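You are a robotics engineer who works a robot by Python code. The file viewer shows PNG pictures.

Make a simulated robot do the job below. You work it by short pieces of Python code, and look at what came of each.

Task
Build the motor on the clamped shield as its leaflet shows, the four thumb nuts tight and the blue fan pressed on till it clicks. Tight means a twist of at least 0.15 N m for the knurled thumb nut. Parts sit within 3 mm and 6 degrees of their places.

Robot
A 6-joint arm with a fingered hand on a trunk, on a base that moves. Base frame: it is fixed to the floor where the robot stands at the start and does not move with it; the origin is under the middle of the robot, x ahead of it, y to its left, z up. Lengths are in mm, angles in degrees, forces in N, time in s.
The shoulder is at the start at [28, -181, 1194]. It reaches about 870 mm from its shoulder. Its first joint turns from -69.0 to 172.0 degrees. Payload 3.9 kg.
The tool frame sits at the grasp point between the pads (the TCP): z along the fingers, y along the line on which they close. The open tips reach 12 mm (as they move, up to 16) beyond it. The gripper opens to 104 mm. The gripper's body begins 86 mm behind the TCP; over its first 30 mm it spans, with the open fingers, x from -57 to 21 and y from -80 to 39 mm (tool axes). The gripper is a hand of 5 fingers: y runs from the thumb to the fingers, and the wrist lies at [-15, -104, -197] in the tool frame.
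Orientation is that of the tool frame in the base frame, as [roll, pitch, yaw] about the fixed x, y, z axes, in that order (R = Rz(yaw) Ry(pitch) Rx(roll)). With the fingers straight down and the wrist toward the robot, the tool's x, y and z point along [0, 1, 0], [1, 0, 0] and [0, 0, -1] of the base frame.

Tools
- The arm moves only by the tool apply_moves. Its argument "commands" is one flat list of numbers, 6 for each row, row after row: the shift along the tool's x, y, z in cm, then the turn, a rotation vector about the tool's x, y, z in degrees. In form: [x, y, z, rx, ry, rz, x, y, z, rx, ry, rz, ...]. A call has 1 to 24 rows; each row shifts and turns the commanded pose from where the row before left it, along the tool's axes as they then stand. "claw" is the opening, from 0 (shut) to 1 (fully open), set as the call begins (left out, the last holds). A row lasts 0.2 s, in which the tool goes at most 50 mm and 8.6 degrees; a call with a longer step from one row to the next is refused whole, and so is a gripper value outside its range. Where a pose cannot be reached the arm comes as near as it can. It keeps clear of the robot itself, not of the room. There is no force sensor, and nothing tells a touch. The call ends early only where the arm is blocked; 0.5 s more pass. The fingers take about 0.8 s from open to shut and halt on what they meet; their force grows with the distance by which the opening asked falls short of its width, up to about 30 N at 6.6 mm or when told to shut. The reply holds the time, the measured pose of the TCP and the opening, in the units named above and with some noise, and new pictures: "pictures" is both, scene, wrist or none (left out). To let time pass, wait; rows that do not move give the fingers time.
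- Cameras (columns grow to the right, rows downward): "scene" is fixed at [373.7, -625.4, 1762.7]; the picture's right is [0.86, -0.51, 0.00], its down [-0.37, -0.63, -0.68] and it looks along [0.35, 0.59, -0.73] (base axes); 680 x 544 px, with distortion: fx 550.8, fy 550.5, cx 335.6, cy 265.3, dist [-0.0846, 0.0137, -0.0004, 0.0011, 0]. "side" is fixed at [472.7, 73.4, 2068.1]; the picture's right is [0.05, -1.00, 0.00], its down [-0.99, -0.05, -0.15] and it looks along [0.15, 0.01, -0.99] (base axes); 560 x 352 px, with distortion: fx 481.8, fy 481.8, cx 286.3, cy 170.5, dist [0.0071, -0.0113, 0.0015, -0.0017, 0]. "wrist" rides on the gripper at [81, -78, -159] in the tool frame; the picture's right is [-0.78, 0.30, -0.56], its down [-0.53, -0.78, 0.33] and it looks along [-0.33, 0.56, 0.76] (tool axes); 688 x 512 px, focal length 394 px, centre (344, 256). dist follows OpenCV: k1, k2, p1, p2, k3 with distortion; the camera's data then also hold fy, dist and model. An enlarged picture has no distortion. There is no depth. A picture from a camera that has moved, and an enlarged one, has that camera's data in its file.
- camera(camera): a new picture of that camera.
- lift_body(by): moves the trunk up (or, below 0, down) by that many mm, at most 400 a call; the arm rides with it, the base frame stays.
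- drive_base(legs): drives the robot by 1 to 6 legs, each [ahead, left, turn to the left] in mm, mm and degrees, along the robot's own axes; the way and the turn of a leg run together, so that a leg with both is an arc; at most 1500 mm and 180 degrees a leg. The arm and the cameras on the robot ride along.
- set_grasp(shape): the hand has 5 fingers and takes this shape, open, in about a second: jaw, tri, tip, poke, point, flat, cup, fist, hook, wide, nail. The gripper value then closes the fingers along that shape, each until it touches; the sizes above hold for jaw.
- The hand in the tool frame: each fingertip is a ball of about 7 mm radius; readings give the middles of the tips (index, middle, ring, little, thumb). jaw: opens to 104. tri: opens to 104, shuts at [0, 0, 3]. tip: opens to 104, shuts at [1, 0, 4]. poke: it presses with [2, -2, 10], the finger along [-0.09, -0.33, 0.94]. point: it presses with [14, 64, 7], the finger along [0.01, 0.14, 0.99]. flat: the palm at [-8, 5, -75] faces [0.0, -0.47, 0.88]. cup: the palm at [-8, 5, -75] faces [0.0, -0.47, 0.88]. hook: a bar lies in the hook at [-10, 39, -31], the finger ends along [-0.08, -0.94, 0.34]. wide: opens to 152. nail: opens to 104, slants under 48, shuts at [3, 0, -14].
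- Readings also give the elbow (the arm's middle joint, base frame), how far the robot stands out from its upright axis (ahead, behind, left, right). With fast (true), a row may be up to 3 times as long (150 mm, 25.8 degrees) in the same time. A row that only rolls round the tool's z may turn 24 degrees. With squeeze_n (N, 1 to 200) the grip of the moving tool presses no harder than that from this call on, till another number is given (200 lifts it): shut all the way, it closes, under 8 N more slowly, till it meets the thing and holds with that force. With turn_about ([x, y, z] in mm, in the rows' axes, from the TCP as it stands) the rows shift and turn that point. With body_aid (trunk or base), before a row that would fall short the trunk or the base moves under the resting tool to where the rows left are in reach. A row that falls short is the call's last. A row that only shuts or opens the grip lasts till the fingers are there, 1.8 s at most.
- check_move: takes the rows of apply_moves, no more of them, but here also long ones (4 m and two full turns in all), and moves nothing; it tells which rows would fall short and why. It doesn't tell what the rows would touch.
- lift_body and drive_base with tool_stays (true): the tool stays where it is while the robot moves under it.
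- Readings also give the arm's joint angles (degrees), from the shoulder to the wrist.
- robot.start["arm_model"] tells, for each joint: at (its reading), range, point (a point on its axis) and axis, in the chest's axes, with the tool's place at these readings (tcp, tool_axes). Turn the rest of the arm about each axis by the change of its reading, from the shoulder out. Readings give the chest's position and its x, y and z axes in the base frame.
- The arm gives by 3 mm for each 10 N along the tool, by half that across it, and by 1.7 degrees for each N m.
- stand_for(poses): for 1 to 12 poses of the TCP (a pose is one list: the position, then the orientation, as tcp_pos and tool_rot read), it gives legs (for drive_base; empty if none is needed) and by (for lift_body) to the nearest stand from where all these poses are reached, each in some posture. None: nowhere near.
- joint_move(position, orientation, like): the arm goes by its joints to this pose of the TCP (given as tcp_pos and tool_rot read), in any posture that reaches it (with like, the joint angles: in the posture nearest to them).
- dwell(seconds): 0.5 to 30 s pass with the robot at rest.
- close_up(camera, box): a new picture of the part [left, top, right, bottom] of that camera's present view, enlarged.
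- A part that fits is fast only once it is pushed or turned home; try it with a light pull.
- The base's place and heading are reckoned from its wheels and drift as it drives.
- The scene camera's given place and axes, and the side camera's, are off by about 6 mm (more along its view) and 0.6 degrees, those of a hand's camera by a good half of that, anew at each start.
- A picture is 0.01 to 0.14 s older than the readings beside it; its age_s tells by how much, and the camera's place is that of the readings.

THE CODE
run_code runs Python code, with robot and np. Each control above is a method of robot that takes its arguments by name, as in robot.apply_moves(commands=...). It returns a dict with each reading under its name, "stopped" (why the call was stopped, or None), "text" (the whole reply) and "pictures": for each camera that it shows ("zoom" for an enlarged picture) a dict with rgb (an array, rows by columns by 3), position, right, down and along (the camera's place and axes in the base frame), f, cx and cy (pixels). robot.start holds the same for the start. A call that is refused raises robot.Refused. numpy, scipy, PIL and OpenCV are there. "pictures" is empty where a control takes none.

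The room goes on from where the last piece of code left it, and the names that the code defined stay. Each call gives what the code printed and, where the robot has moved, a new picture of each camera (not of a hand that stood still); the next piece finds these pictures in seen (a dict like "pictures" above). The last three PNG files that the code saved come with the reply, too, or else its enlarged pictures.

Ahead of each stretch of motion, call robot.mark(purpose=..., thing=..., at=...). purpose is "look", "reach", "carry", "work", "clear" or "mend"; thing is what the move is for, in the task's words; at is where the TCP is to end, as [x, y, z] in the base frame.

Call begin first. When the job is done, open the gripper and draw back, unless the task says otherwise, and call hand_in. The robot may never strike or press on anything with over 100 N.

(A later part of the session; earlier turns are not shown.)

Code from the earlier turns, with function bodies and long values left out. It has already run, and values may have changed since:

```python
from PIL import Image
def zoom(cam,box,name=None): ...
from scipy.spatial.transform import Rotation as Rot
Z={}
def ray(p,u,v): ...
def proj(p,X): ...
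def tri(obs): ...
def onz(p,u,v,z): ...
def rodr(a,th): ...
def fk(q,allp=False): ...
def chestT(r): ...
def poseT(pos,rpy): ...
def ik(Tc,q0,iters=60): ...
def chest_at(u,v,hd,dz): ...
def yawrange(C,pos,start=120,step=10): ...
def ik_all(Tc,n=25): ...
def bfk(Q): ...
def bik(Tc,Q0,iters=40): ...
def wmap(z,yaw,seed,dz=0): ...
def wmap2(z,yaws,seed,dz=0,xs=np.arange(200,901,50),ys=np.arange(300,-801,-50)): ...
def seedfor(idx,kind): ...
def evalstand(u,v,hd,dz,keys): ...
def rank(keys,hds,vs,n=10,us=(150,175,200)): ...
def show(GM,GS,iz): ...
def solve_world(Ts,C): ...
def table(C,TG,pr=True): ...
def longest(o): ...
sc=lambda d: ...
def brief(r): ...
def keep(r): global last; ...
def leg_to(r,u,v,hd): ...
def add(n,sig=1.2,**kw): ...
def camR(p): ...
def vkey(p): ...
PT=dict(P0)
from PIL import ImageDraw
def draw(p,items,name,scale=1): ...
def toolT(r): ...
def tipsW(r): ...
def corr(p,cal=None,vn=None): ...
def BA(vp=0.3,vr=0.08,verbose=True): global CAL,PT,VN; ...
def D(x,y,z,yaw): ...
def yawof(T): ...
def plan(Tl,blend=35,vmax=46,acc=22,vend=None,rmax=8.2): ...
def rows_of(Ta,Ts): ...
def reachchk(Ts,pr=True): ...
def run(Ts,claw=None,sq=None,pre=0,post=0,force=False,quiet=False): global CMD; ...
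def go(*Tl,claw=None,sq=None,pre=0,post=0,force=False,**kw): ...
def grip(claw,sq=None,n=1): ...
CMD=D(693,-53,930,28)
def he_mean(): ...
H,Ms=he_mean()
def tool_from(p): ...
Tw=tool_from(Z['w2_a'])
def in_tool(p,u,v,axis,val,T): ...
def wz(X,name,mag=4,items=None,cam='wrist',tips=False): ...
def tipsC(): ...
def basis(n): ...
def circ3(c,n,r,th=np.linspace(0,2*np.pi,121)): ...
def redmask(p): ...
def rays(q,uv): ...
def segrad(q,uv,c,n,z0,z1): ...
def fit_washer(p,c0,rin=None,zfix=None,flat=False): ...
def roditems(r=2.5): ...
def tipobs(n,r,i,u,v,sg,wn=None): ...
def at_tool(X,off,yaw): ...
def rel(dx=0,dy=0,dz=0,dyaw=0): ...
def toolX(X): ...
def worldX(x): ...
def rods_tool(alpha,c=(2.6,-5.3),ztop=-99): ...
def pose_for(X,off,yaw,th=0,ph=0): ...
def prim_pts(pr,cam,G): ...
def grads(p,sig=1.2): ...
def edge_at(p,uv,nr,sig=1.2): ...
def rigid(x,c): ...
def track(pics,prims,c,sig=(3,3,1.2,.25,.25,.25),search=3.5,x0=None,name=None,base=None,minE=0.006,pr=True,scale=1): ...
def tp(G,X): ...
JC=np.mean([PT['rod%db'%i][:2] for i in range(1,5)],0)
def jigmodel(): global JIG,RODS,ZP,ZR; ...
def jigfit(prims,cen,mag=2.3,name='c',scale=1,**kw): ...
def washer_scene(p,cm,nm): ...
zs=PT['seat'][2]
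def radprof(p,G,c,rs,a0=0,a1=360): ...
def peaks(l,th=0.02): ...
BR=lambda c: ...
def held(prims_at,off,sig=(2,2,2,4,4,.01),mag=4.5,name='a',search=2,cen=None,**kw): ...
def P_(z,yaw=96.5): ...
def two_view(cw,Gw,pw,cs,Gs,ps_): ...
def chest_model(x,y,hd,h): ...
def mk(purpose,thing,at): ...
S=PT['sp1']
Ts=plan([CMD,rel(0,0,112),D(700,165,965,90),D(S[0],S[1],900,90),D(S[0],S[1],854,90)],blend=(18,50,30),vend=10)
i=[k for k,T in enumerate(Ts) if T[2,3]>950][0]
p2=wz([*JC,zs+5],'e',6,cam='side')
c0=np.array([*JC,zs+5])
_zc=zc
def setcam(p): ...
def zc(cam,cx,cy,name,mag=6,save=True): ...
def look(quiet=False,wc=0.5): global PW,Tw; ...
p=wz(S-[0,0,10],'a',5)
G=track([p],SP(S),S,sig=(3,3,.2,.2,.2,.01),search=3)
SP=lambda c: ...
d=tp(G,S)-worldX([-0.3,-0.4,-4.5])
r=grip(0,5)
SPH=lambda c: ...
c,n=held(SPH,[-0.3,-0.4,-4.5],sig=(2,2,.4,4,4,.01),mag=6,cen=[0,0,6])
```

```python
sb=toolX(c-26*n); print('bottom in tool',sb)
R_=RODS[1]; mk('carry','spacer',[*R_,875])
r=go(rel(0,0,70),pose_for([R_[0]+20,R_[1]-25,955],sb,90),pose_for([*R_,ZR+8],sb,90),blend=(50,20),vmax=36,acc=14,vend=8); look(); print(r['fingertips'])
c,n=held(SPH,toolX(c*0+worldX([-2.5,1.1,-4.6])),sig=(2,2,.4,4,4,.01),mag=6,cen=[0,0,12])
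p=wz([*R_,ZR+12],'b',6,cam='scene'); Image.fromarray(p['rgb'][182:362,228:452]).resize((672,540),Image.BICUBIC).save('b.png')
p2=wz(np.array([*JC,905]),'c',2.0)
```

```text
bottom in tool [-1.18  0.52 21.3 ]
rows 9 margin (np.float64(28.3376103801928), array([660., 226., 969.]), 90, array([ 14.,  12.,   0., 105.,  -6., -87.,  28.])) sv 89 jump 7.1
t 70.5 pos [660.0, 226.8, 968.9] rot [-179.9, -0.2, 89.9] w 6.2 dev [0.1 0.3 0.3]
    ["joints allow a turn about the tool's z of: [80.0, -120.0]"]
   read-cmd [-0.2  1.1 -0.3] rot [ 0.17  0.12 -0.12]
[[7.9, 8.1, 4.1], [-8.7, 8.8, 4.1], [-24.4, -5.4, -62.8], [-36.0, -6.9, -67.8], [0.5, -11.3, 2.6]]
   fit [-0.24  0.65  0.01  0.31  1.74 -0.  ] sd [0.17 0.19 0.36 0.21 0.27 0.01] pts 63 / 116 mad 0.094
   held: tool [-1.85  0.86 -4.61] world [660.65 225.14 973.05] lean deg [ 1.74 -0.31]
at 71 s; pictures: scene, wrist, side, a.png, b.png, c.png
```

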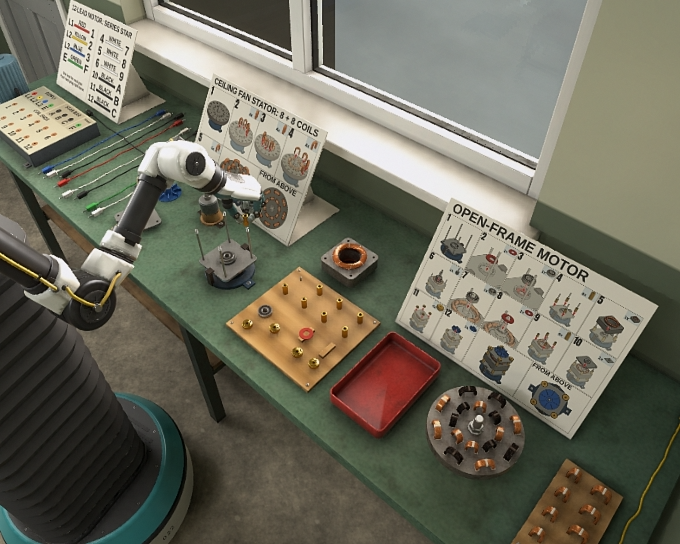

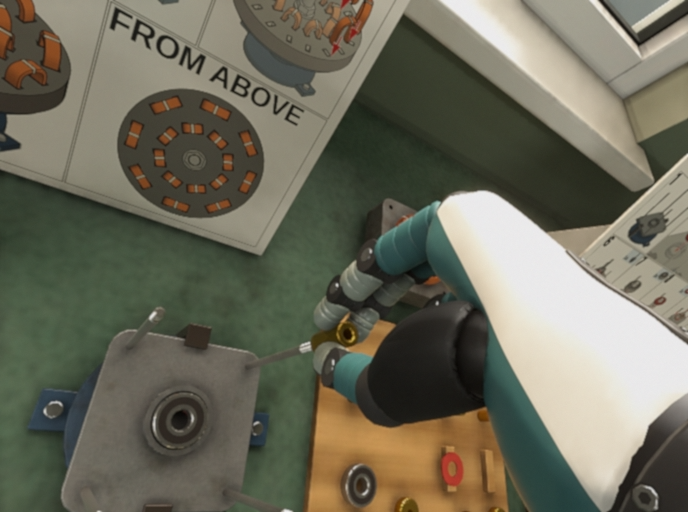

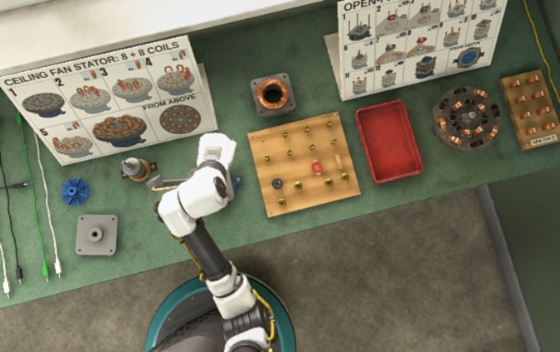

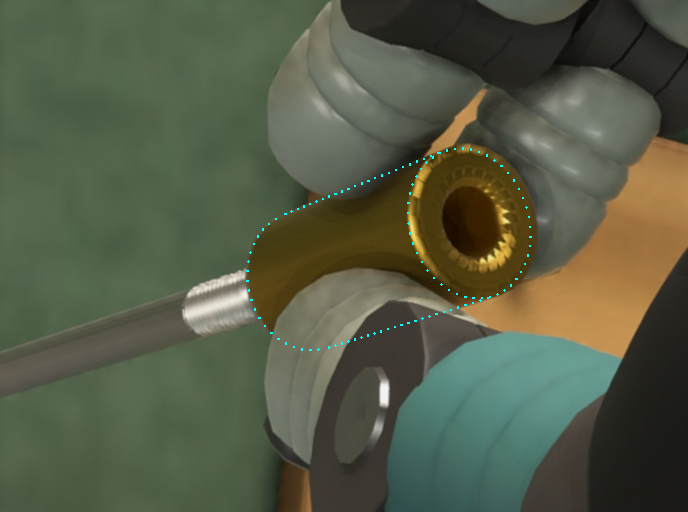

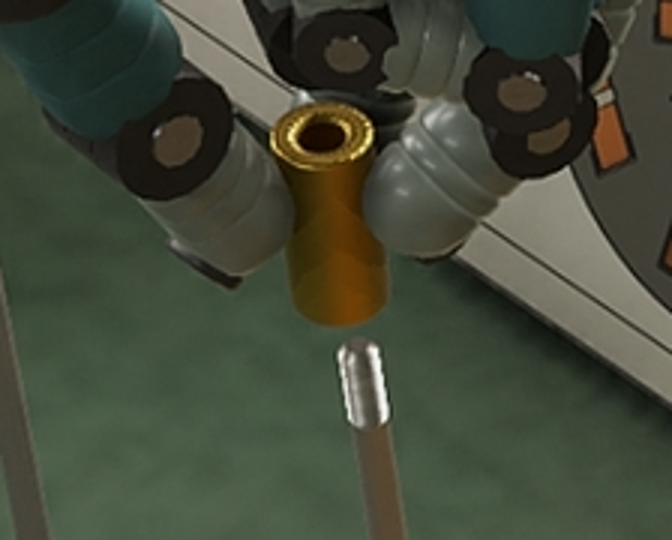

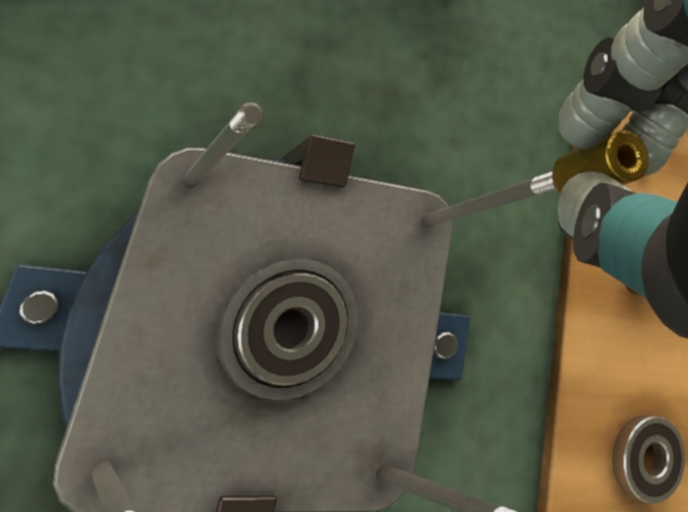

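```python
def lateral(p,X):
    d=np.array(X)-corr(p,None,{})['position']; l=np.array([d[1],-d[0],0]); return l/np.linalg.norm(l)
def combo(names,out,crop=None):
    ims=[]
    for n in names:
        im=Image.open(n+'.png').convert('RGB')
        if Z.get(n,{}).get('cam')=='scene' or n.startswith('b'):
            w,h=im.size; k=crop or 0.33; im=im.crop((int(w/2-w*k/2),int(h/2-h*k/2),int(w/2+w*k/2),int(h/2+h*k/2)))
        ims.append(np.array(im.resize((int(im.width*420/im.height),420),Image.BICUBIC)))
    Image.fromarray(np.hstack(ims)).save(out+'.png')
def align(part,L,c0,R_,rodp,pa,pb,n0=(0,0,1),search=2.5):
    """offset of the part's lower end (and its lean) from the upright axis through R_, from two pictures"""
    A=[];bb=[];bl=[];hs=[]
    for p,nm in ((pa,'a'),(pb,'b')):
        top=np.array([R_[0],R_[1],R_[2]])
        Gr=track([p],rodp,top,sig=(2,2,.5,.15,.15,.01),search=search,pr=False)
        n0=np.array(n0,float); x0=[0,0,0,-np.degrees(n0[1]),np.degrees(n0[0]),0]
        Gp=track([p],part(c0),c0-[0,0,L/2],sig=(2,2,.5,5,5,.01),search=search,name=nm,scale=3 if nm=='b' else 1,x0=x0,pr=False)
        im=Image.open(nm+'.png'); d=ImageDraw.Draw(im); q=corr(p,None,{}); sc=3 if nm=='b' else 1
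        for a in rodp:
            for uv in proj(q,prim_pts(a,q['position'],Gr)[0])*sc: d.ellipse([uv[0]-1.2,uv[1]-1.2,uv[0]+.2,uv[1]+.2],fill='red')
        im.save(nm+'.png')
        Gi=np.linalg.inv(Gr); bot=tp(Gi,tp(Gp,c0-[0,0,L])); n=Gi[:3,:3]@Gp[:3,2]; l=lateral(p,top)
        A.append(l[:2]); bb.append((bot-top)@l); bl.append(n@l); hs.append(bot-top)
    off=np.linalg.solve(A,bb); lean=np.linalg.solve(A,bl)
    hz=[]
    for p,h in zip((pa,pb),hs):
        d=top-corr(p,None,{})['position']; dh=d[:2]/np.linalg.norm(d[:2]); hz.append(h[2]+((off-h[:2])@dh)*d[2]/np.linalg.norm(d[:2]))
    combo(['a','b'],'ab'); print('   end off axis',off,'lean deg',np.degrees(lean),'height over tip',np.round(hz,1)); return off,lean,np.mean(hz)
ZR=938.8
RODP=lambda r_,z0=880:[('cyl',r_,2.35,z0,ZR-12,1.0),('cyl',r_,2.45,ZR-9,ZR-1.5,0.7)]
off,lean,hz=align(SPH,26,c,[*R_,ZR],RODP(R_),Z['a'],Z['b'])
import os
for f in ('a.png','b.png'): os.remove(f)
```

```text
end off axis [-0.88  0.54] lean deg [ 1.65 -0.18] height over tip [11.5  9.6]
at 71 s; pictures: ab.png
```

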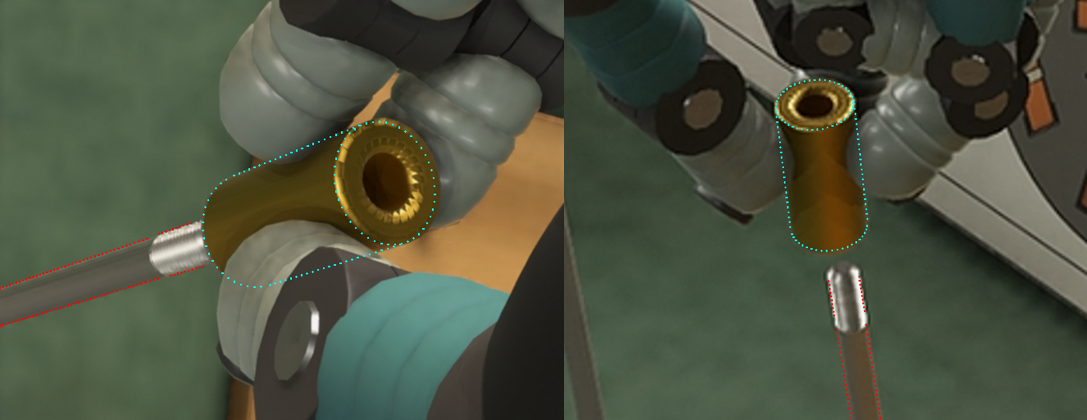

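```python
def righted(T,pivot,off,lean,dz=0):
    Rr=Rot.from_rotvec([lean[1],-lean[0],0]).as_matrix(); T2=T.copy(); T2[:3,:3]=Rr@T[:3,:3]; T2[:3,3]=Rr@(T[:3,3]-pivot)+pivot+[-off[0],-off[1],dz]; return T2
def dzT(T,dz): T=T.copy(); T[2,3]+=dz; return T
T1=righted(CMD,c-26*n,off,lean,-3)
Ts=[T1,dzT(T1,-5),dzT(T1,-11)]; Te=dzT(T1,872-T1[2,3]); Ts+=plan([Ts[-1],Te],vmax=20,acc=12,vend=8)
r=run(Ts); look(); print(r['fingertips'])
wz(worldX([0,0,0]),'a',4); p=wz(worldX([0,0,0]),'b',6,cam='scene'); combo(['a','b'],'ab',0.6)
for f in ('a.png','b.png'): os.remove(f)
```

```text
rows 9 margin (np.float64(30.389762748025106), array([660., 226., 966.]), 90, array([ 13.,  11.,   0., 106.,  -7., -85.,  28.])) sv 90 jump 3.4
t 72.7 pos [660.2, 225.3, 871.7] rot [178.6, 0.2, 90.0] w 5.7 dev [ 0.1 -0.7 -0.3]
    ["joints allow a turn about the tool's z of: [140.0, -150.0]"]
   read-cmd [-0.2 -0.9 -0.3] rot [-0.01  0.26 -0.03]
[[7.9, 8.1, 4.1], [-9.0, 10.5, 3.7], [-24.9, -6.1, -61.4], [-36.6, -6.2, -67.1], [-1.0, -10.4, 2.9]]
at 73 s; pictures: scene, wrist, side, ab.png
```

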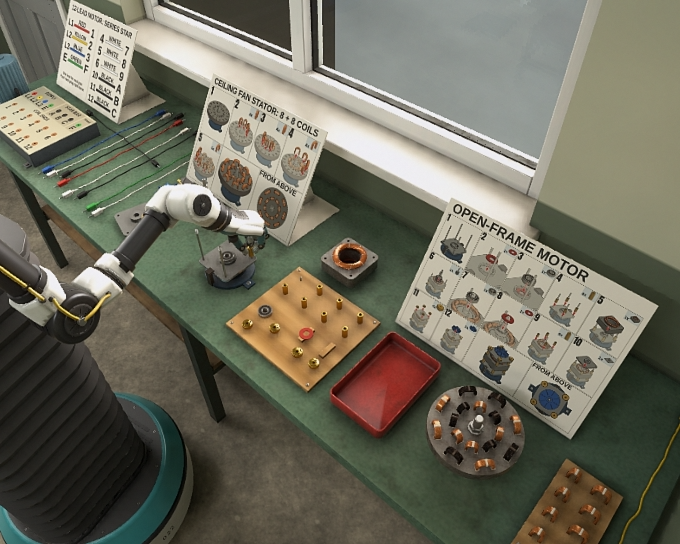

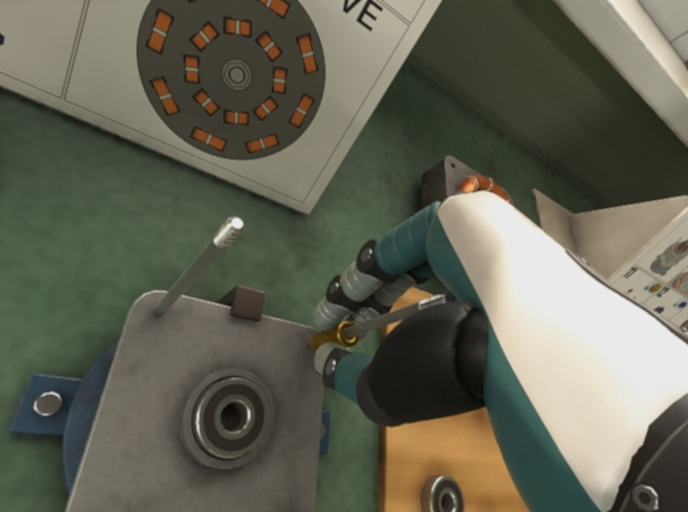

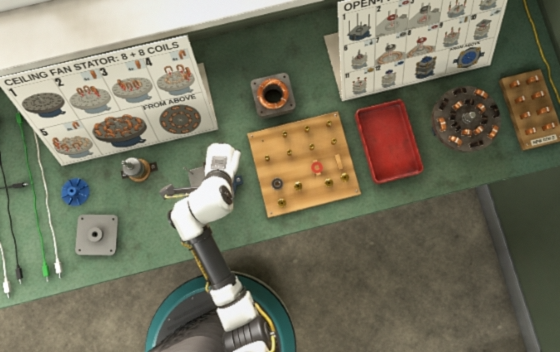

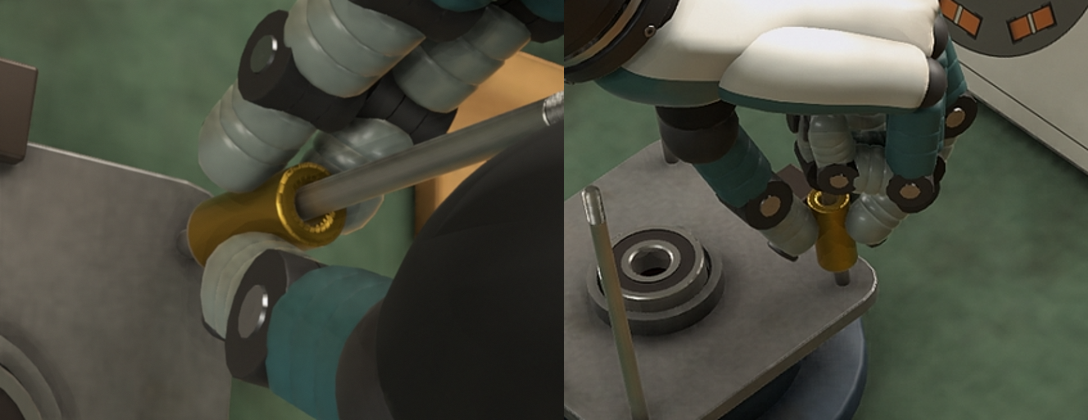

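```python
def rm(*n):
    for f in n:
        if os.path.exists(f+'.png'): os.remove(f+'.png')
def leave_to(Tn,thing,nxt,claw,zc_=968,via=None,pre=2):
    """let go, rise straight off the jig and go on to the hover pose Tn"""
    mk('clear',thing,[CMD[0,3],CMD[1,3],zc_]); up=dzT(CMD,zc_-CMD[2,3])
    mid=Tn.copy(); mid[2,3]=max(Tn[2,3]+70,935); mid[:2,3]+=(up[:2,3]-Tn[:2,3])*0.08
    Ts=plan([CMD,up]+(via or [])+[mid,dzT(Tn,25),Tn],blend=[16]+[40]*len(via or [])+[45,15],vend=10)
    i=[k for k,T in enumerate(Ts) if T[2,3]>zc_-22][0]
    mk('reach',nxt,Tn[:3,3]-[0,0,21])
    return run(Ts,claw=claw,pre=pre)
def pick_spacer(k):
    S=PT[k]; look(True)
    p=wz(S-[0,0,10],'a',5); G=track([p],SP(S),S,sig=(3,3,.2,.2,.2,.01),search=3); rm('a')
    d=tp(G,S)-worldX([-0.8,-0.2,-4.5]); print('   step',d)
    if np.abs(d[:2]).max()>3.5: raise RuntimeError('check')
    go(rel(*d),vmax=14,acc=10,vend=6); r=grip(0,5); look(True)
    c,n=held(SPH,[-1.2,0.3,-4.5],sig=(2,2,.4,4,4,.01),mag=6,cen=[0,0,6]); return toolX(c),toolX(c-26*n)
def carry_spacer(st,sb,i,yaw=90):
    R_=RODS[i]; mk('carry','spacer',[*R_,875]); Te=pose_for([*R_,ZR+9],sb,yaw); d=CMD[:2,3]-Te[:2,3]; L=np.linalg.norm(d)
    m=Te.copy(); m[:2,3]+=d/L*min(max(L-75,20),110); m[2,3]+=9
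    top=dzT(Te,8); wp=[rel(0,0,75),m]+([top] if L>150 else [])+[Te]
    r=go(*wp,blend=[50,30]+([8] if L>150 else []),vmax=40,acc=15,vend=8); look()
    c,n=held(SPH,st,sig=(2,2,.4,4,4,.01),mag=6,cen=[0,0,12]); wz([*R_,ZR+12],'b',6,cam='scene')
    off,lean,hz=align(SPH,26,c,[*R_,ZR],RODP(R_,RZ0),Z['a'],Z['b'],n); rm('a','b'); return c-26*n,off,lean
def thread_spacer(bot,off,lean,zend=870):
    T1=righted(CMD,bot,off,lean,-3); Ts=[T1,dzT(T1,-5),dzT(T1,-11)]; Te=dzT(T1,zend-T1[2,3]); Ts+=plan([Ts[-1],Te],vmax=20,acc=12,vend=8)
    r=run(Ts); look(); c,n=held(SPH,[-1.8,1,-4.6],sig=(2,2,1,4,4,.01),mag=5,cen=[0,0,0],name='e'); return c
RZ0=880
S=PT['sp5']; r=leave_to(D(S[0],S[1],854,90),'spacer','spacer',0.25)
st,sb=pick_spacer('sp5')
bot,off,lean=carry_spacer(st,sb,2)
```

```text
rows 11 margin (np.float64(30.66737985458407), array([662., 217., 964.]), 90, array([ 12.,  13.,   0., 106.,  -5., -84.,  29.])) sv 84 jump 9.1
t 76.1 pos [689.2, 113.3, 852.5] rot [-180.0, -0.2, 90.1] w 25.4 dev [ 0.7 -0.4 -1.5]
    ["joints allow a turn about the tool's z of: [120.0, -110.0]"]
   fit [-0.18 -0.7  -0.    0.07  0.03  0.  ] sd [0.11 0.12 0.2  0.18 0.18 0.01] pts 53 / 90 mad 0.127
   step [ -0.08   0.27 -20.82]
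rows 3 margin (np.float64(48.78742545102348), array([688., 114., 833.]), 90, array([  4.,  26.,   0.,  85.,   7., -57.,  32.])) sv 94 jump 2.0
t 77.1 pos [689.1, 113.8, 833.1] rot [-180.0, -0.2, 90.1] w 25.4 dev [ 0.6 -0.2 -0.1]
    ["joints allow a turn about the tool's z of: [110.0, -100.0]"]
t 78.5 pos [689.1, 113.6, 833.1] rot [-180.0, -0.2, 90.1] w 4.3 dev [ 0.6 -0.4 -0.1]
    ["joints allow a turn about the tool's z of: [110.0, -100.0]"]
   tips [[8.5, 6.0, 4.1], [-9.3, 8.7, 3.5], [-0.7, -12.0, 2.9]]
   fit [-0.14 -1.19  0.19 -0.86 -2.17  0.  ] sd [0.18 0.2  0.36 0.46 0.6  0.01] pts 59 / 116 mad 0.096
   held: tool [-2.39  0.16 -4.69] world [688.84 111.92 837.66] lean deg [-2.17  0.86]
rows 10 margin (np.float64(21.815746799344367), array([583., 205., 969.]), 90, array([  1.,  11.,   0., 122.,  -8., -91.,  29.])) sv 66 jump 7.0
t 80.9 pos [583.1, 205.5, 969.5] rot [-180.0, -0.2, 90.0] w 5.4 dev [0.6 0.1 0.4]
    ["joints allow a turn about the tool's z of: [70.0, -130.0]"]
   read-cmd [0.7 0.5 0.3] rot [ 0.22 -0.02 -0.04]
   fit [ 0.05  0.77  0.04  0.38  2.04 -0.  ] sd [0.18 0.2  0.38 0.21 0.26 0.01] pts 59 / 116 mad 0.067
   held: tool [-1.62  0.21 -4.73] world [583.08 204.02 973.97] lean deg [ 2.04 -0.38]
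   end off axis [-1.79  1.75] lean deg [ 2.61 -0.88] height over tip [11.2  9.8]
at 81 s; pictures: scene, wrist, side, ab.png
```

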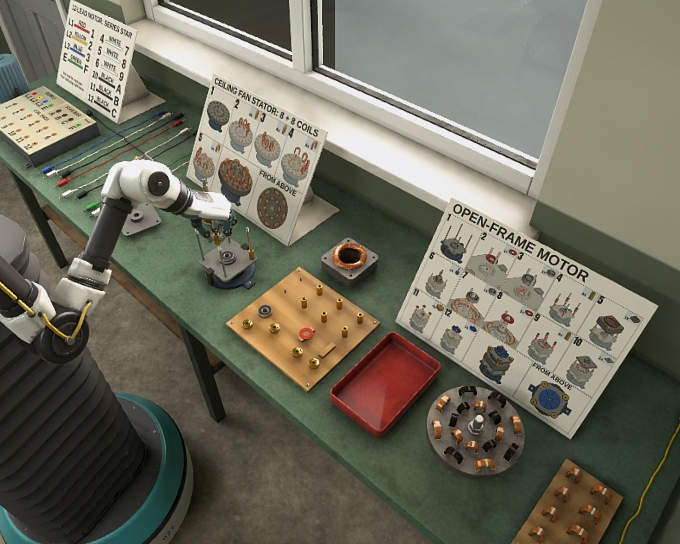

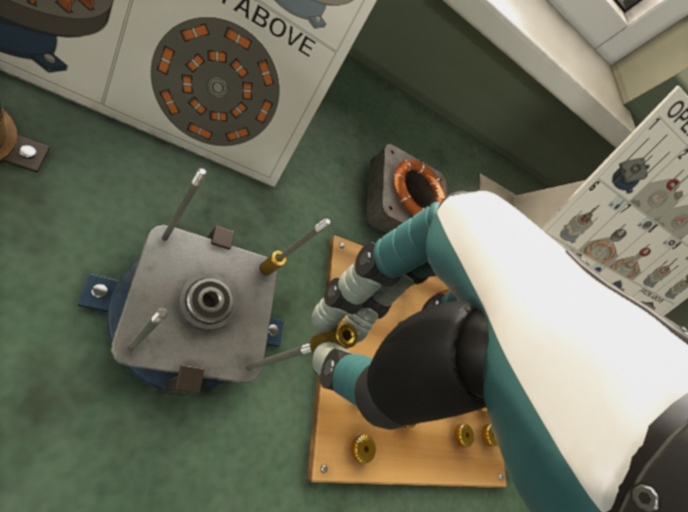

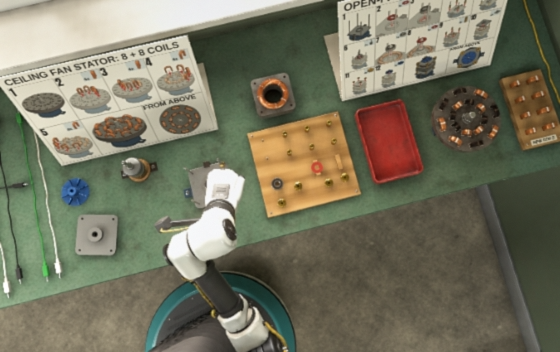

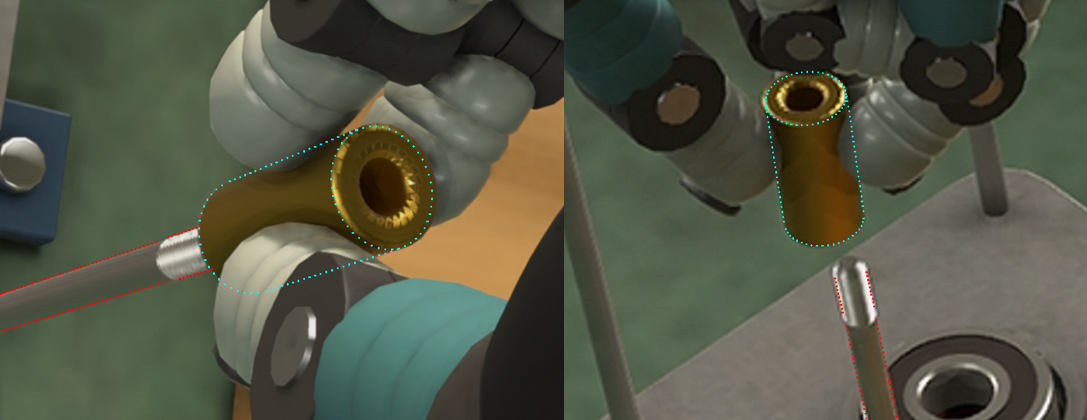

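```python
c=thread_spacer(bot,off,lean)
if np.linalg.norm(c[:2]-RODS[2])>3 or abs(toolX(c)[2]+4.6)>3: raise RuntimeError('check')
def carry_spacer(st,sb,i,yaw=90):
    sb=np.array([-1.0,-0.9,21.3]); st=np.array([-1.75,0.5,st[2]])
    R_=RODS[i]; mk('carry','spacer',[*R_,875]); Te=pose_for([*R_,ZR+8],sb,yaw,0.4,1.9); d=CMD[:2,3]-Te[:2,3]; L=np.linalg.norm(d)
    m=Te.copy(); m[:2,3]+=d/L*min(max(L-75,20),130); m[2,3]+=9
    top=dzT(Te,8); wp=[rel(0,0,75),m]+([top] if L>150 else [])+[Te]
    r=go(*wp,blend=[50,30]+([8] if L>150 else []),vmax=40,acc=15,vend=8); look()
    c,n=held(SPH,st,sig=(2,2,.4,4,4,.01),mag=6,cen=[0,0,12]); wz([*R_,ZR+12],'b',6,cam='scene')
    off,lean,hz=align(SPH,26,c,[*R_,ZR],RODP(R_,RZ0),Z['a'],Z['b'],n); rm('a','b'); return c-26*n,off,lean
S=PT['sp2']; r=leave_to(D(S[0],S[1],854,90),'spacer','spacer',0.25)
st,sb=pick_spacer('sp2')
bot,off,lean=carry_spacer(st,sb,0)
```

```text
rows 9 margin (np.float64(22.05169890099606), array([583., 204., 966.]), 90, array([ -0.,  10.,   0., 122., -10., -87.,  29.])) sv 71 jump 3.9
t 83.0 pos [582.5, 204.4, 870.6] rot [177.5, 0.9, 90.0] w 3.7 dev [-0.9  0.4  0.6]
    ["joints allow a turn about the tool's z of: [20.0, -140.0]"]
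   read-cmd [-0.1  0.5  0.4] rot [-0.03  0.   -0.03]
   fit [-0.41 -0.12 -0.15 -1.32 -0.64  0.  ] sd [0.39 0.41 0.75 0.28 0.32 0.01] pts 57 / 116 mad 0.101
   held: tool [-1.92  0.59 -4.47] world [583.72 202.42 874.72] lean deg [-0.64  1.32]
rows 13 margin (np.float64(22.79407346728523), array([589., 199., 965.]), 90, array([ -0.,  12.,   0., 121.,  -8., -87.,  30.])) sv 71 jump 10.3
t 87.0 pos [752.9, 70.5, 855.2] rot [-179.8, -0.2, 90.1] w 25.6 dev [-0.6  0.2  1.2]
    ["joints allow a turn about the tool's z of: [90.0, -60.0]"]
   fit [-0.67 -2.27  0.02  0.11 -0.04  0.  ] sd [0.11 0.12 0.2  0.18 0.18 0.01] pts 55 / 90 mad 0.077
   step [ -0.2   -1.46 -21.57]
rows 4 margin (np.float64(53.11383226662585), array([753.,  69., 832.]), 90, array([ 15.,  30.,   0.,  67.,  16., -51.,  23.])) sv 81 jump 2.0
t 88.8 pos [752.9, 67.5, 832.0] rot [-179.8, -0.2, 90.1] w 25.6 dev [-0.4 -1.4 -0.4]
    ["joints allow a turn about the tool's z of: [80.0, -60.0]"]
t 90.2 pos [752.8, 67.4, 831.8] rot [-179.8, -0.2, 90.1] w 3.3 dev [-0.5 -1.5 -0.6]
    ["joints allow a turn about the tool's z of: [80.0, -60.0]"]
   tips [[8.9, 7.3, 5.2], [-9.1, 7.8, 4.0], [0.4, -11.5, 3.1]]
   fit [-0.54  1.09  0.19  0.86  1.07  0.  ] sd [0.18 0.19 0.38 0.19 0.21 0.01] pts 62 / 116 mad 0.074
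   held: tool [-0.11 -0.24 -4.68] world [753.    68.41 836.77] lean deg [ 1.07 -0.86]
rows 13 margin (np.float64(17.864498570121643), array([638., 303., 968.]), 90, array([ 16.,  -5.,   0., 103., -23., -84.,  24.])) sv 83 jump 7.5
t 93.2 pos [637.8, 304.0, 969.3] rot [178.4, 0.6, 89.8] w 4.7 dev [-0.1  0.9  1.2]
    ["joints allow a turn about the tool's z of: [20.0, -120.0]"]
   read-cmd [-0.6  0.6  1.5] rot [-0.14  0.26 -0.22]
   fit [-0.25  1.34  0.11 -1.24  1.45  0.  ] sd [0.18 0.2  0.34 0.22 0.24 0.01] pts 65 / 116 mad 0.043
   held: tool [-0.41  0.25 -4.82] world [637.67 303.05 973.7 ] lean deg [1.45 1.24]
   end off axis [-0.69  1.53] lean deg [0.92 2.01] height over tip [12.8 10.5]
at 93 s; pictures: scene, wrist, side, e.png, ab.png
```

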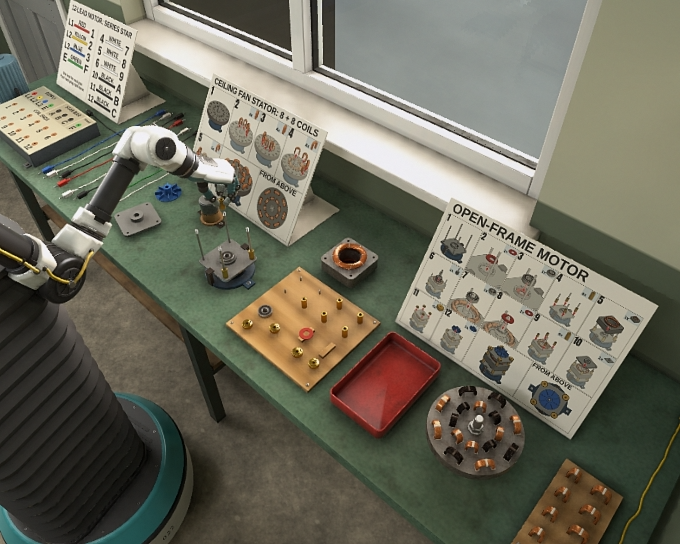

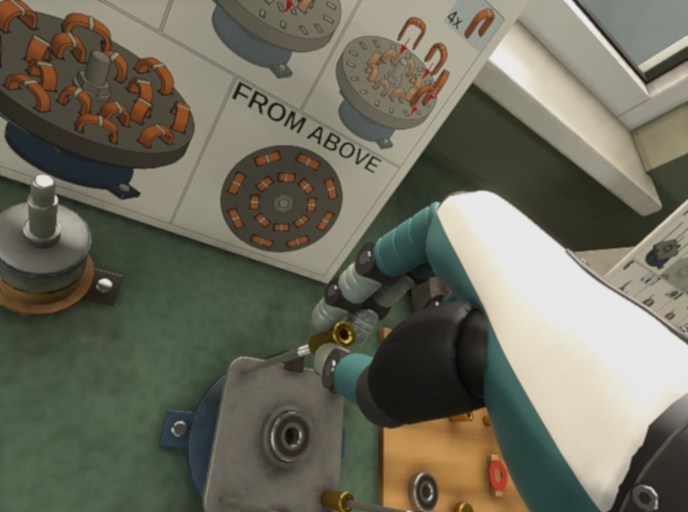

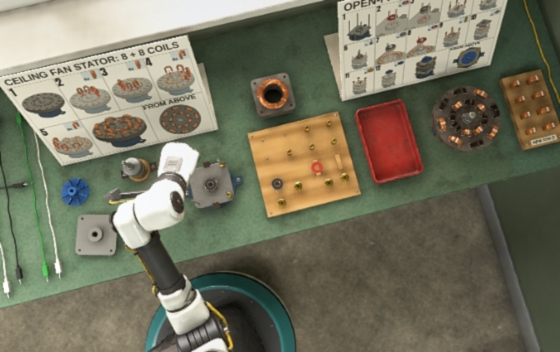

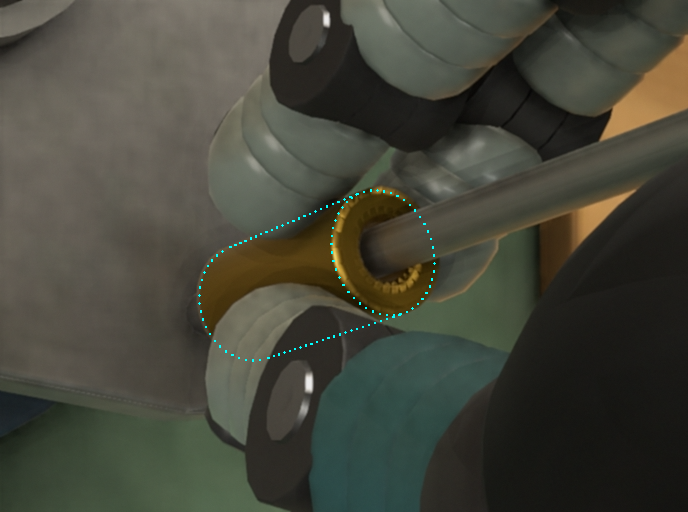

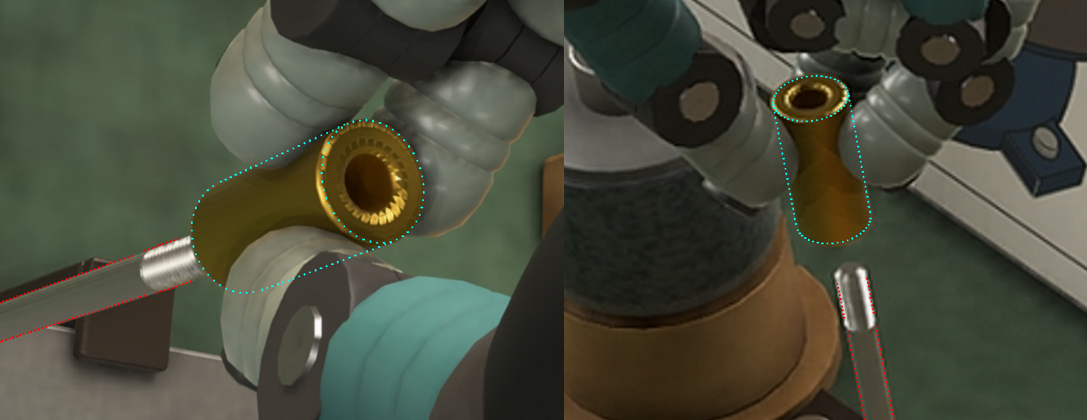

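```python
c=thread_spacer(bot,off,lean)
if np.linalg.norm(c[:2]-RODS[0])>3 or abs(toolX(c)[2]+4.6)>3: raise RuntimeError('check')
rm('e')
S=PT['sp6']; r=leave_to(D(S[0],S[1],854,90),'spacer','spacer',0.25,via=[D(680,170,968,90)])
st,sb=pick_spacer('sp6')
bot,off,lean=carry_spacer(st,sb,3)
```

```text
rows 9 margin (np.float64(19.29523292278487), array([638., 301., 965.]), 90, array([ 15.,  -4.,   0., 104., -20., -82.,  25.])) sv 94 jump 3.4
t 95.3 pos [637.5, 301.8, 870.4] rot [177.3, -1.9, 89.9] w 4.6 dev [-0.7  0.9  0.4]
    ["joints allow a turn about the tool's z of: [140.0, -170.0]"]
   read-cmd [-0.3  0.7 -0.3] rot [ 0.27  0.03 -0.1 ]
   fit [-0.73  2.05  0.14 -0.3  -0.77  0.  ] sd [0.38 0.37 0.77 0.25 0.28 0.01] pts 57 / 116 mad 0.057
   held: tool [ 0.25  0.27 -4.71] world [638.11 301.32 874.6 ] lean deg [-0.77  0.3 ]
rows 14 margin (np.float64(19.595033760226364), array([638., 301., 922.]), 90, array([ 12.,  -3.,   0.,  99., -20., -74.,  28.])) sv 78 jump 9.4
t 99.3 pos [706.4, 57.1, 853.9] rot [180.0, -0.2, 90.0] w 26.7 dev [ 1.   0.6 -0.1]
    ["joints allow a turn about the tool's z of: [110.0, -90.0]"]
   fit [-0.03 -1.14 -0.    0.01  0.09 -0.  ] sd [0.11 0.12 0.2  0.18 0.18 0.01] pts 65 / 90 mad 0.111
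   step [  0.07  -0.54 -21.56]
rows 4 margin (np.float64(56.64186734287658), array([705.,  56., 832.]), 90, array([  3.,  34.,   0.,  81.,  16., -52.,  30.])) sv 85 jump 2.0
t 100.6 pos [704.8, 56.7, 832.6] rot [180.0, -0.1, 90.0] w 26.7 dev [-0.6  0.8  0.2]
    ["joints allow a turn about the tool's z of: [110.0, -80.0]"]
t 102.4 pos [704.6, 56.3, 832.9] rot [179.9, -0.1, 90.0] w 3.2 dev [-0.8  0.4  0.5]
    ["joints allow a turn about the tool's z of: [110.0, -80.0]"]
   tips [[8.7, 7.3, 4.6], [-8.5, 9.0, 3.8], [-0.1, -10.4, 3.0]]
   fit [-0.15  0.51  0.21  0.38  0.75 -0.  ] sd [0.18 0.19 0.38 0.2  0.23 0.01] pts 58 / 116 mad 0.094
   held: tool [-0.69  0.15 -4.71] world [705.17  55.48 837.15] lean deg [ 0.75 -0.38]
rows 13 margin (np.float64(11.360983926683142), array([561., 280., 968.]), 90, array([  5., -12.,   0., 118., -28., -85.,  18.])) sv 70 jump 9.6
t 105.9 pos [577.8, 255.3, 974.9] rot [178.4, 0.5, 89.8] w 2.5 dev [ 16.6 -25.1   6.8]
    ["out of reach, approached as far as the arm can: row 11 (row 11: the arm would meet the robot's body; short by 19.0 mm and 0.0 degrees)", "joints allow a turn about the tool's z of: [0.0, -120.0]"]
   read-cmd [ 16.1 -24.9   7. ] rot [ 0.03  0.26 -0.25]
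   fit [-0.58  1.27  0.25 -0.48 -0.66  0.  ] sd [0.18 0.2  0.37 0.19 0.22 0.01] pts 65 / 116 mad 0.099
   held: tool [-0.48 -0.08 -4.98] world [569.   267.51 976.58] lean deg [-0.66  0.48]
   end off axis [  7.86 -11.65] lean deg [-3.53  3.4 ] height over tip [13.3 12.1]
at 106 s; pictures: scene, wrist, side, ab.png
```

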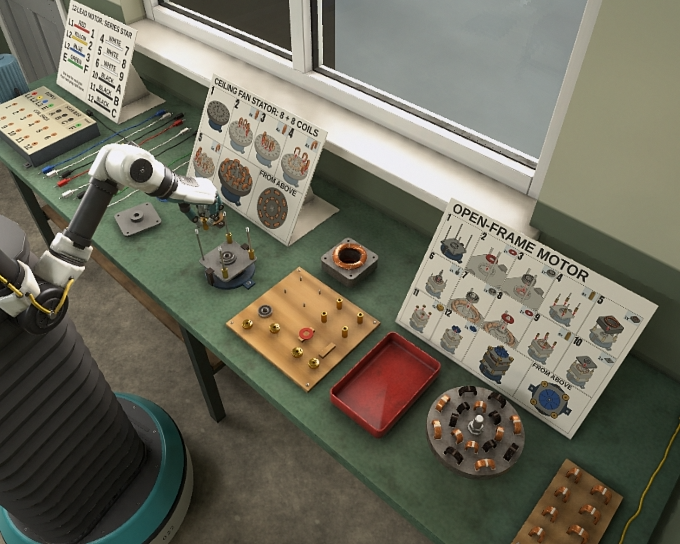

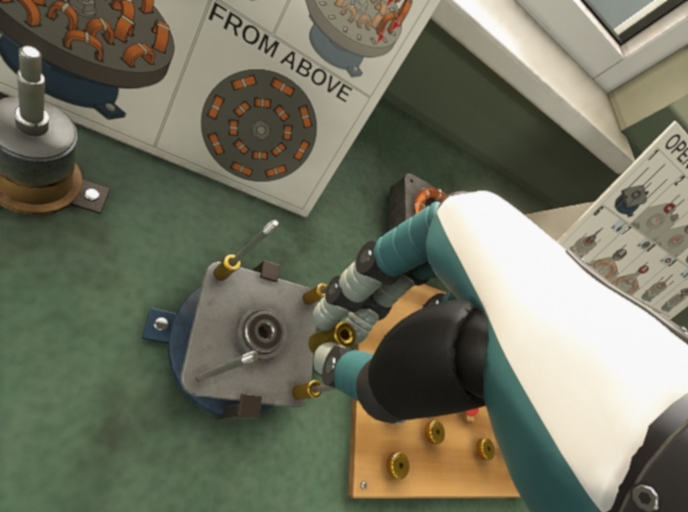

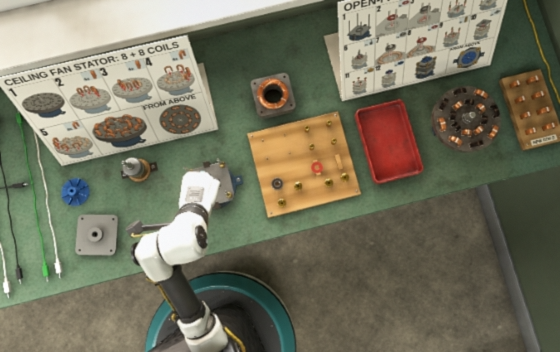

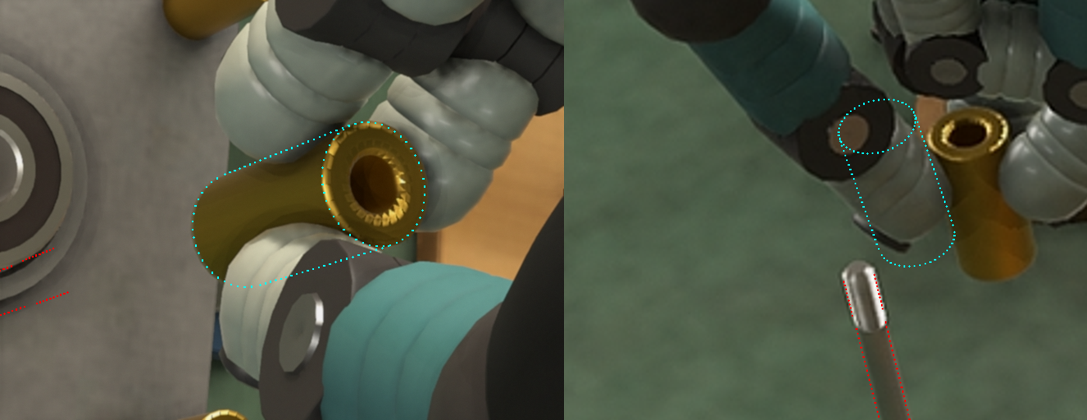

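```python
CMD=toolT(last); CMD[:3,:3]=pose_for([0,0,0],[0,0,0],90,0.4,1.9)[:3,:3]; CMD[:3,3]=[577.4,255.4,975.2]
def chk(Ts,T0_=None):
    r=robot.check_move(commands=[round(float(x),5) for x in rows_of(CMD if T0_ is None else T0_,Ts).ravel()]); return r
sb=np.array([-0.5,-0.9,21.3])
print(chk([CMD]))
for yaw in (100,110,120,130,140):
    Te=pose_for([*RODS[3],ZR+8],sb,yaw,0,1.5); Q,m,sv,Ps=solve_world(np.array([Te,dzT(Te,-98)]),chestT(last))
    print(yaw,Q.round(0).tolist(),chk([pose_for([572,262,956],sb,yaw,0,1.5),Te,dzT(Te,-50),dzT(Te,-98)])['text'][:300])
```

```text
{'stopped': None, 'text': 'every row is in reach\nfingertips at the last pose, as now bent (base frame): [[586.0, 264.0, 972.0], [587.0, 246.0, 972.0], [571.0, 230.0, 1038.0], [569.0, 218.0, 1044.0], [567.0, 254.0, 973.0]]', 'every row is in reach': '', 'fingertips at the last pose, as now bent (base frame)': [[586.0, 264.0, 972.0], [587.0, 246.0, 972.0], [571.0, 230.0, 1038.0], [569.0, 218.0, 1044.0], [567.0, 254.0, 973.0]], 'pictures': {}}
100 [[4.0, -6.0, 0.0, 121.0, -17.0, -87.0, 12.0], [-3.0, -5.0, 0.0, 108.0, -16.0, -68.0, 18.0]] would fall short: row 2, 3, 4 (row 2: the arm would meet the robot's body; short by 11.0 mm and 0.0 degrees; the last pose is in reach with the trunk moved by -200.0 mm; with body_aid the robot looks for a place from which the rows are in reach)
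fingertips at the last pose, as now bent (base frame):
110 [[3.0, -1.0, 0.0, 123.0, -6.0, -88.0, 6.0], [-3.0, -1.0, 0.0, 110.0, -6.0, -68.0, 8.0]] would fall short: row 3, 4 (row 3: the arm would meet the robot's body; short by 39.0 mm and 0.0 degrees; the last pose is in reach with the trunk moved by -100.0 mm; with body_aid the robot looks for a place from which the rows are in reach)
fingertips at the last pose, as now bent (base frame): [[
120 [[3.0, 5.0, 0.0, 124.0, 5.0, -88.0, 1.0], [-4.0, 3.0, 0.0, 111.0, 4.0, -69.0, -0.0]] every row is in reach
fingertips at the last pose, as now bent (base frame): [[564.0, 291.0, 867.0], [573.0, 276.0, 867.0], [568.0, 254.0, 933.0], [573.0, 243.0, 939.0], [552.0, 273.0, 868.0]]
130 [[2.0, 11.0, 0.0, 125.0, 16.0, -88.0, -3.0], [-3.0, 8.0, 0.0, 112.0, 14.0, -70.0, -8.0]] every row is in reach
fingertips at the last pose, as now bent (base frame): [[561.0, 291.0, 867.0], [574.0, 278.0, 867.0], [572.0, 256.0, 933.0], [579.0, 246.0, 939.0], [553.0, 271.0, 868.0]]
140 [[3.0, 17.0, 0.0, 124.0, 27.0, -87.0, -8.0], [-2.0, 12.0, 0.0, 111.0, 24.0, -71.0, -17.0]] every row is in reach
fingertips at the last pose, as now bent (base frame): [[559.0, 291.0, 867.0], [574.0, 280.0, 867.0], [576.0, 258.0, 933.0], [584.0, 249.0, 939.0], [555.0, 270.0, 868.0]]
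at 106 s; pictures: scene, wrist, side
```

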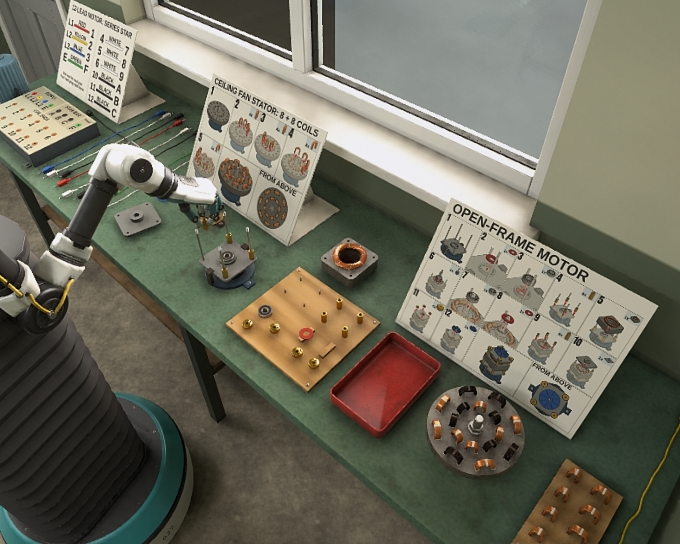

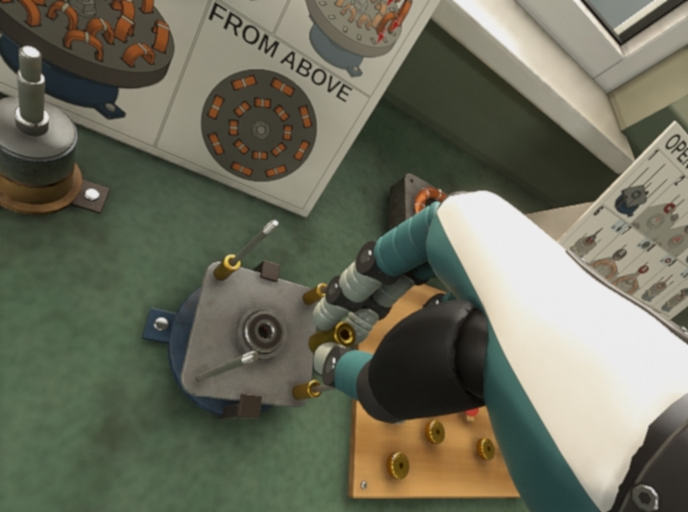

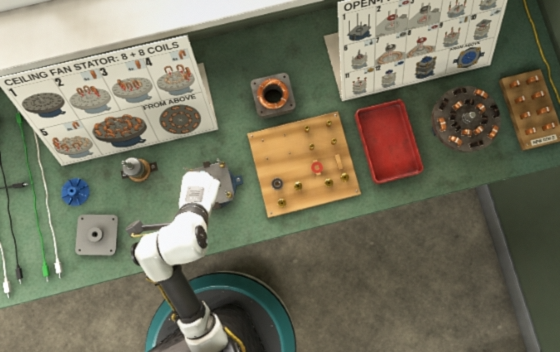

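```python
KEYF='fingertips at the last pose, as now bent (base frame)'
def sync(n=10):
    """the robot's own commanded position, read back from the planner"""
    global CMD
    rr=np.random.RandomState(1); E=[]; ft=np.array(last['fingertips'])
    for k in range(n):
        d=rr.uniform(-1,1,3); T=CMD.copy(); T[:3,3]+=d; f=np.array(chk([T])[KEYF]); E.append((f-ft@CMD[:3,:3].T-d).mean(0))
    e=np.mean(E,0); print('   sync',e-CMD[:3,3]); CMD=CMD.copy(); CMD[:3,3]=e
sync()
def run(Ts,claw=None,sq=None,pre=0,post=0,force=False,quiet=False,fast=False):
    global CMD
    Ts=[CMD]*pre+list(Ts)+[Ts[-1] if len(Ts) else CMD]*post
    m,sv=reachchk(Ts,False)
    sub=Ts if len(Ts)<=24 else [Ts[i] for i in np.linspace(0,len(Ts)-1,24).astype(int)]
    ck=chk(sub)['text'].split('\n')[0]
    if (sv<15 or ck!='every row is in reach') and not force: reachchk(Ts); raise RuntimeError('reach: '+ck)
    rows=rows_of(CMD,Ts); n=len(rows); parts=np.array_split(np.arange(n),int(np.ceil(n/24)))
    for j,ix in enumerate(parts):
        kw={}
        if j==0 and claw is not None: kw['claw']=float(claw)
        if j==0 and sq is not None: kw['squeeze_n']=sq
        r=keep(robot.apply_moves(commands=[round(float(x),5) for x in rows[ix].ravel()],**kw)); CMD=Ts[ix[-1]]
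        ex=[l for l in r['text'].split('\n') if l.split(':')[0] not in ('time','tcp_pos','tool_rot','gripper_width','shape','fingertips','joint angles','elbow','trunk travel left (down, up)','robot x, y, heading','stands out','chest position','chest axes',"joints allow a turn about the tool's z of")]
        if r['stopped'] or ex: print('!!!',r['text']); raise RuntimeError('move ended short')
    M=toolT(r); print('t',r['time'],'n',n,'pos',r['tcp_pos'],'rot',r['tool_rot'],'w',r['gripper_width'],'dev',(M[:3,3]-CMD[:3,3]).round(1),'m',round(m),'sv',round(sv))
    return r
R_=RODS[3]; Te=pose_for([*R_,ZR+8],sb,125,0,1.5)
r=go(pose_for([570,265,954],sb,116,0,1.5),Te,blend=8,vend=12); look()
c,n=held(SPH,[-0.5,0,-4.9],sig=(2,2,.4,4,4,.01),mag=6,cen=[0,0,12]); wz([*R_,ZR+12],'b',6,cam='scene')
off,lean,hz=align(SPH,26,c,[*R_,ZR],RODP(R_,RZ0),Z['a'],Z['b'],n); rm('a','b'); bot=c-26*n
```

```text
sync [ 0.18 -0.91  0.8 ]
t 107.7 n 7 pos [562.1, 279.1, 966.8] rot [178.7, 0.2, 125.1] w 4.3 dev [ 1.1 -0.8 -1.3] m 20 sv 66
   read-cmd [ 0.5 -0.2 -1.1] rot [-0.21  0.04  0.1 ]
   fit [ 0.08 -0.66  0.03  1.87 -0.8   0.  ] sd [0.26 0.06 0.35 0.41 0.37 0.01] pts 56 / 116 mad 0.076
   held: tool [-1.09 -0.31 -4.94] world [561.49 278.64 972.52] lean deg [-0.8  -1.87]
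   end off axis [-0.27  1.81] lean deg [-0.93 -4.02] height over tip [5.3 7.8]
at 108 s; pictures: scene, wrist, side, ab.png
```

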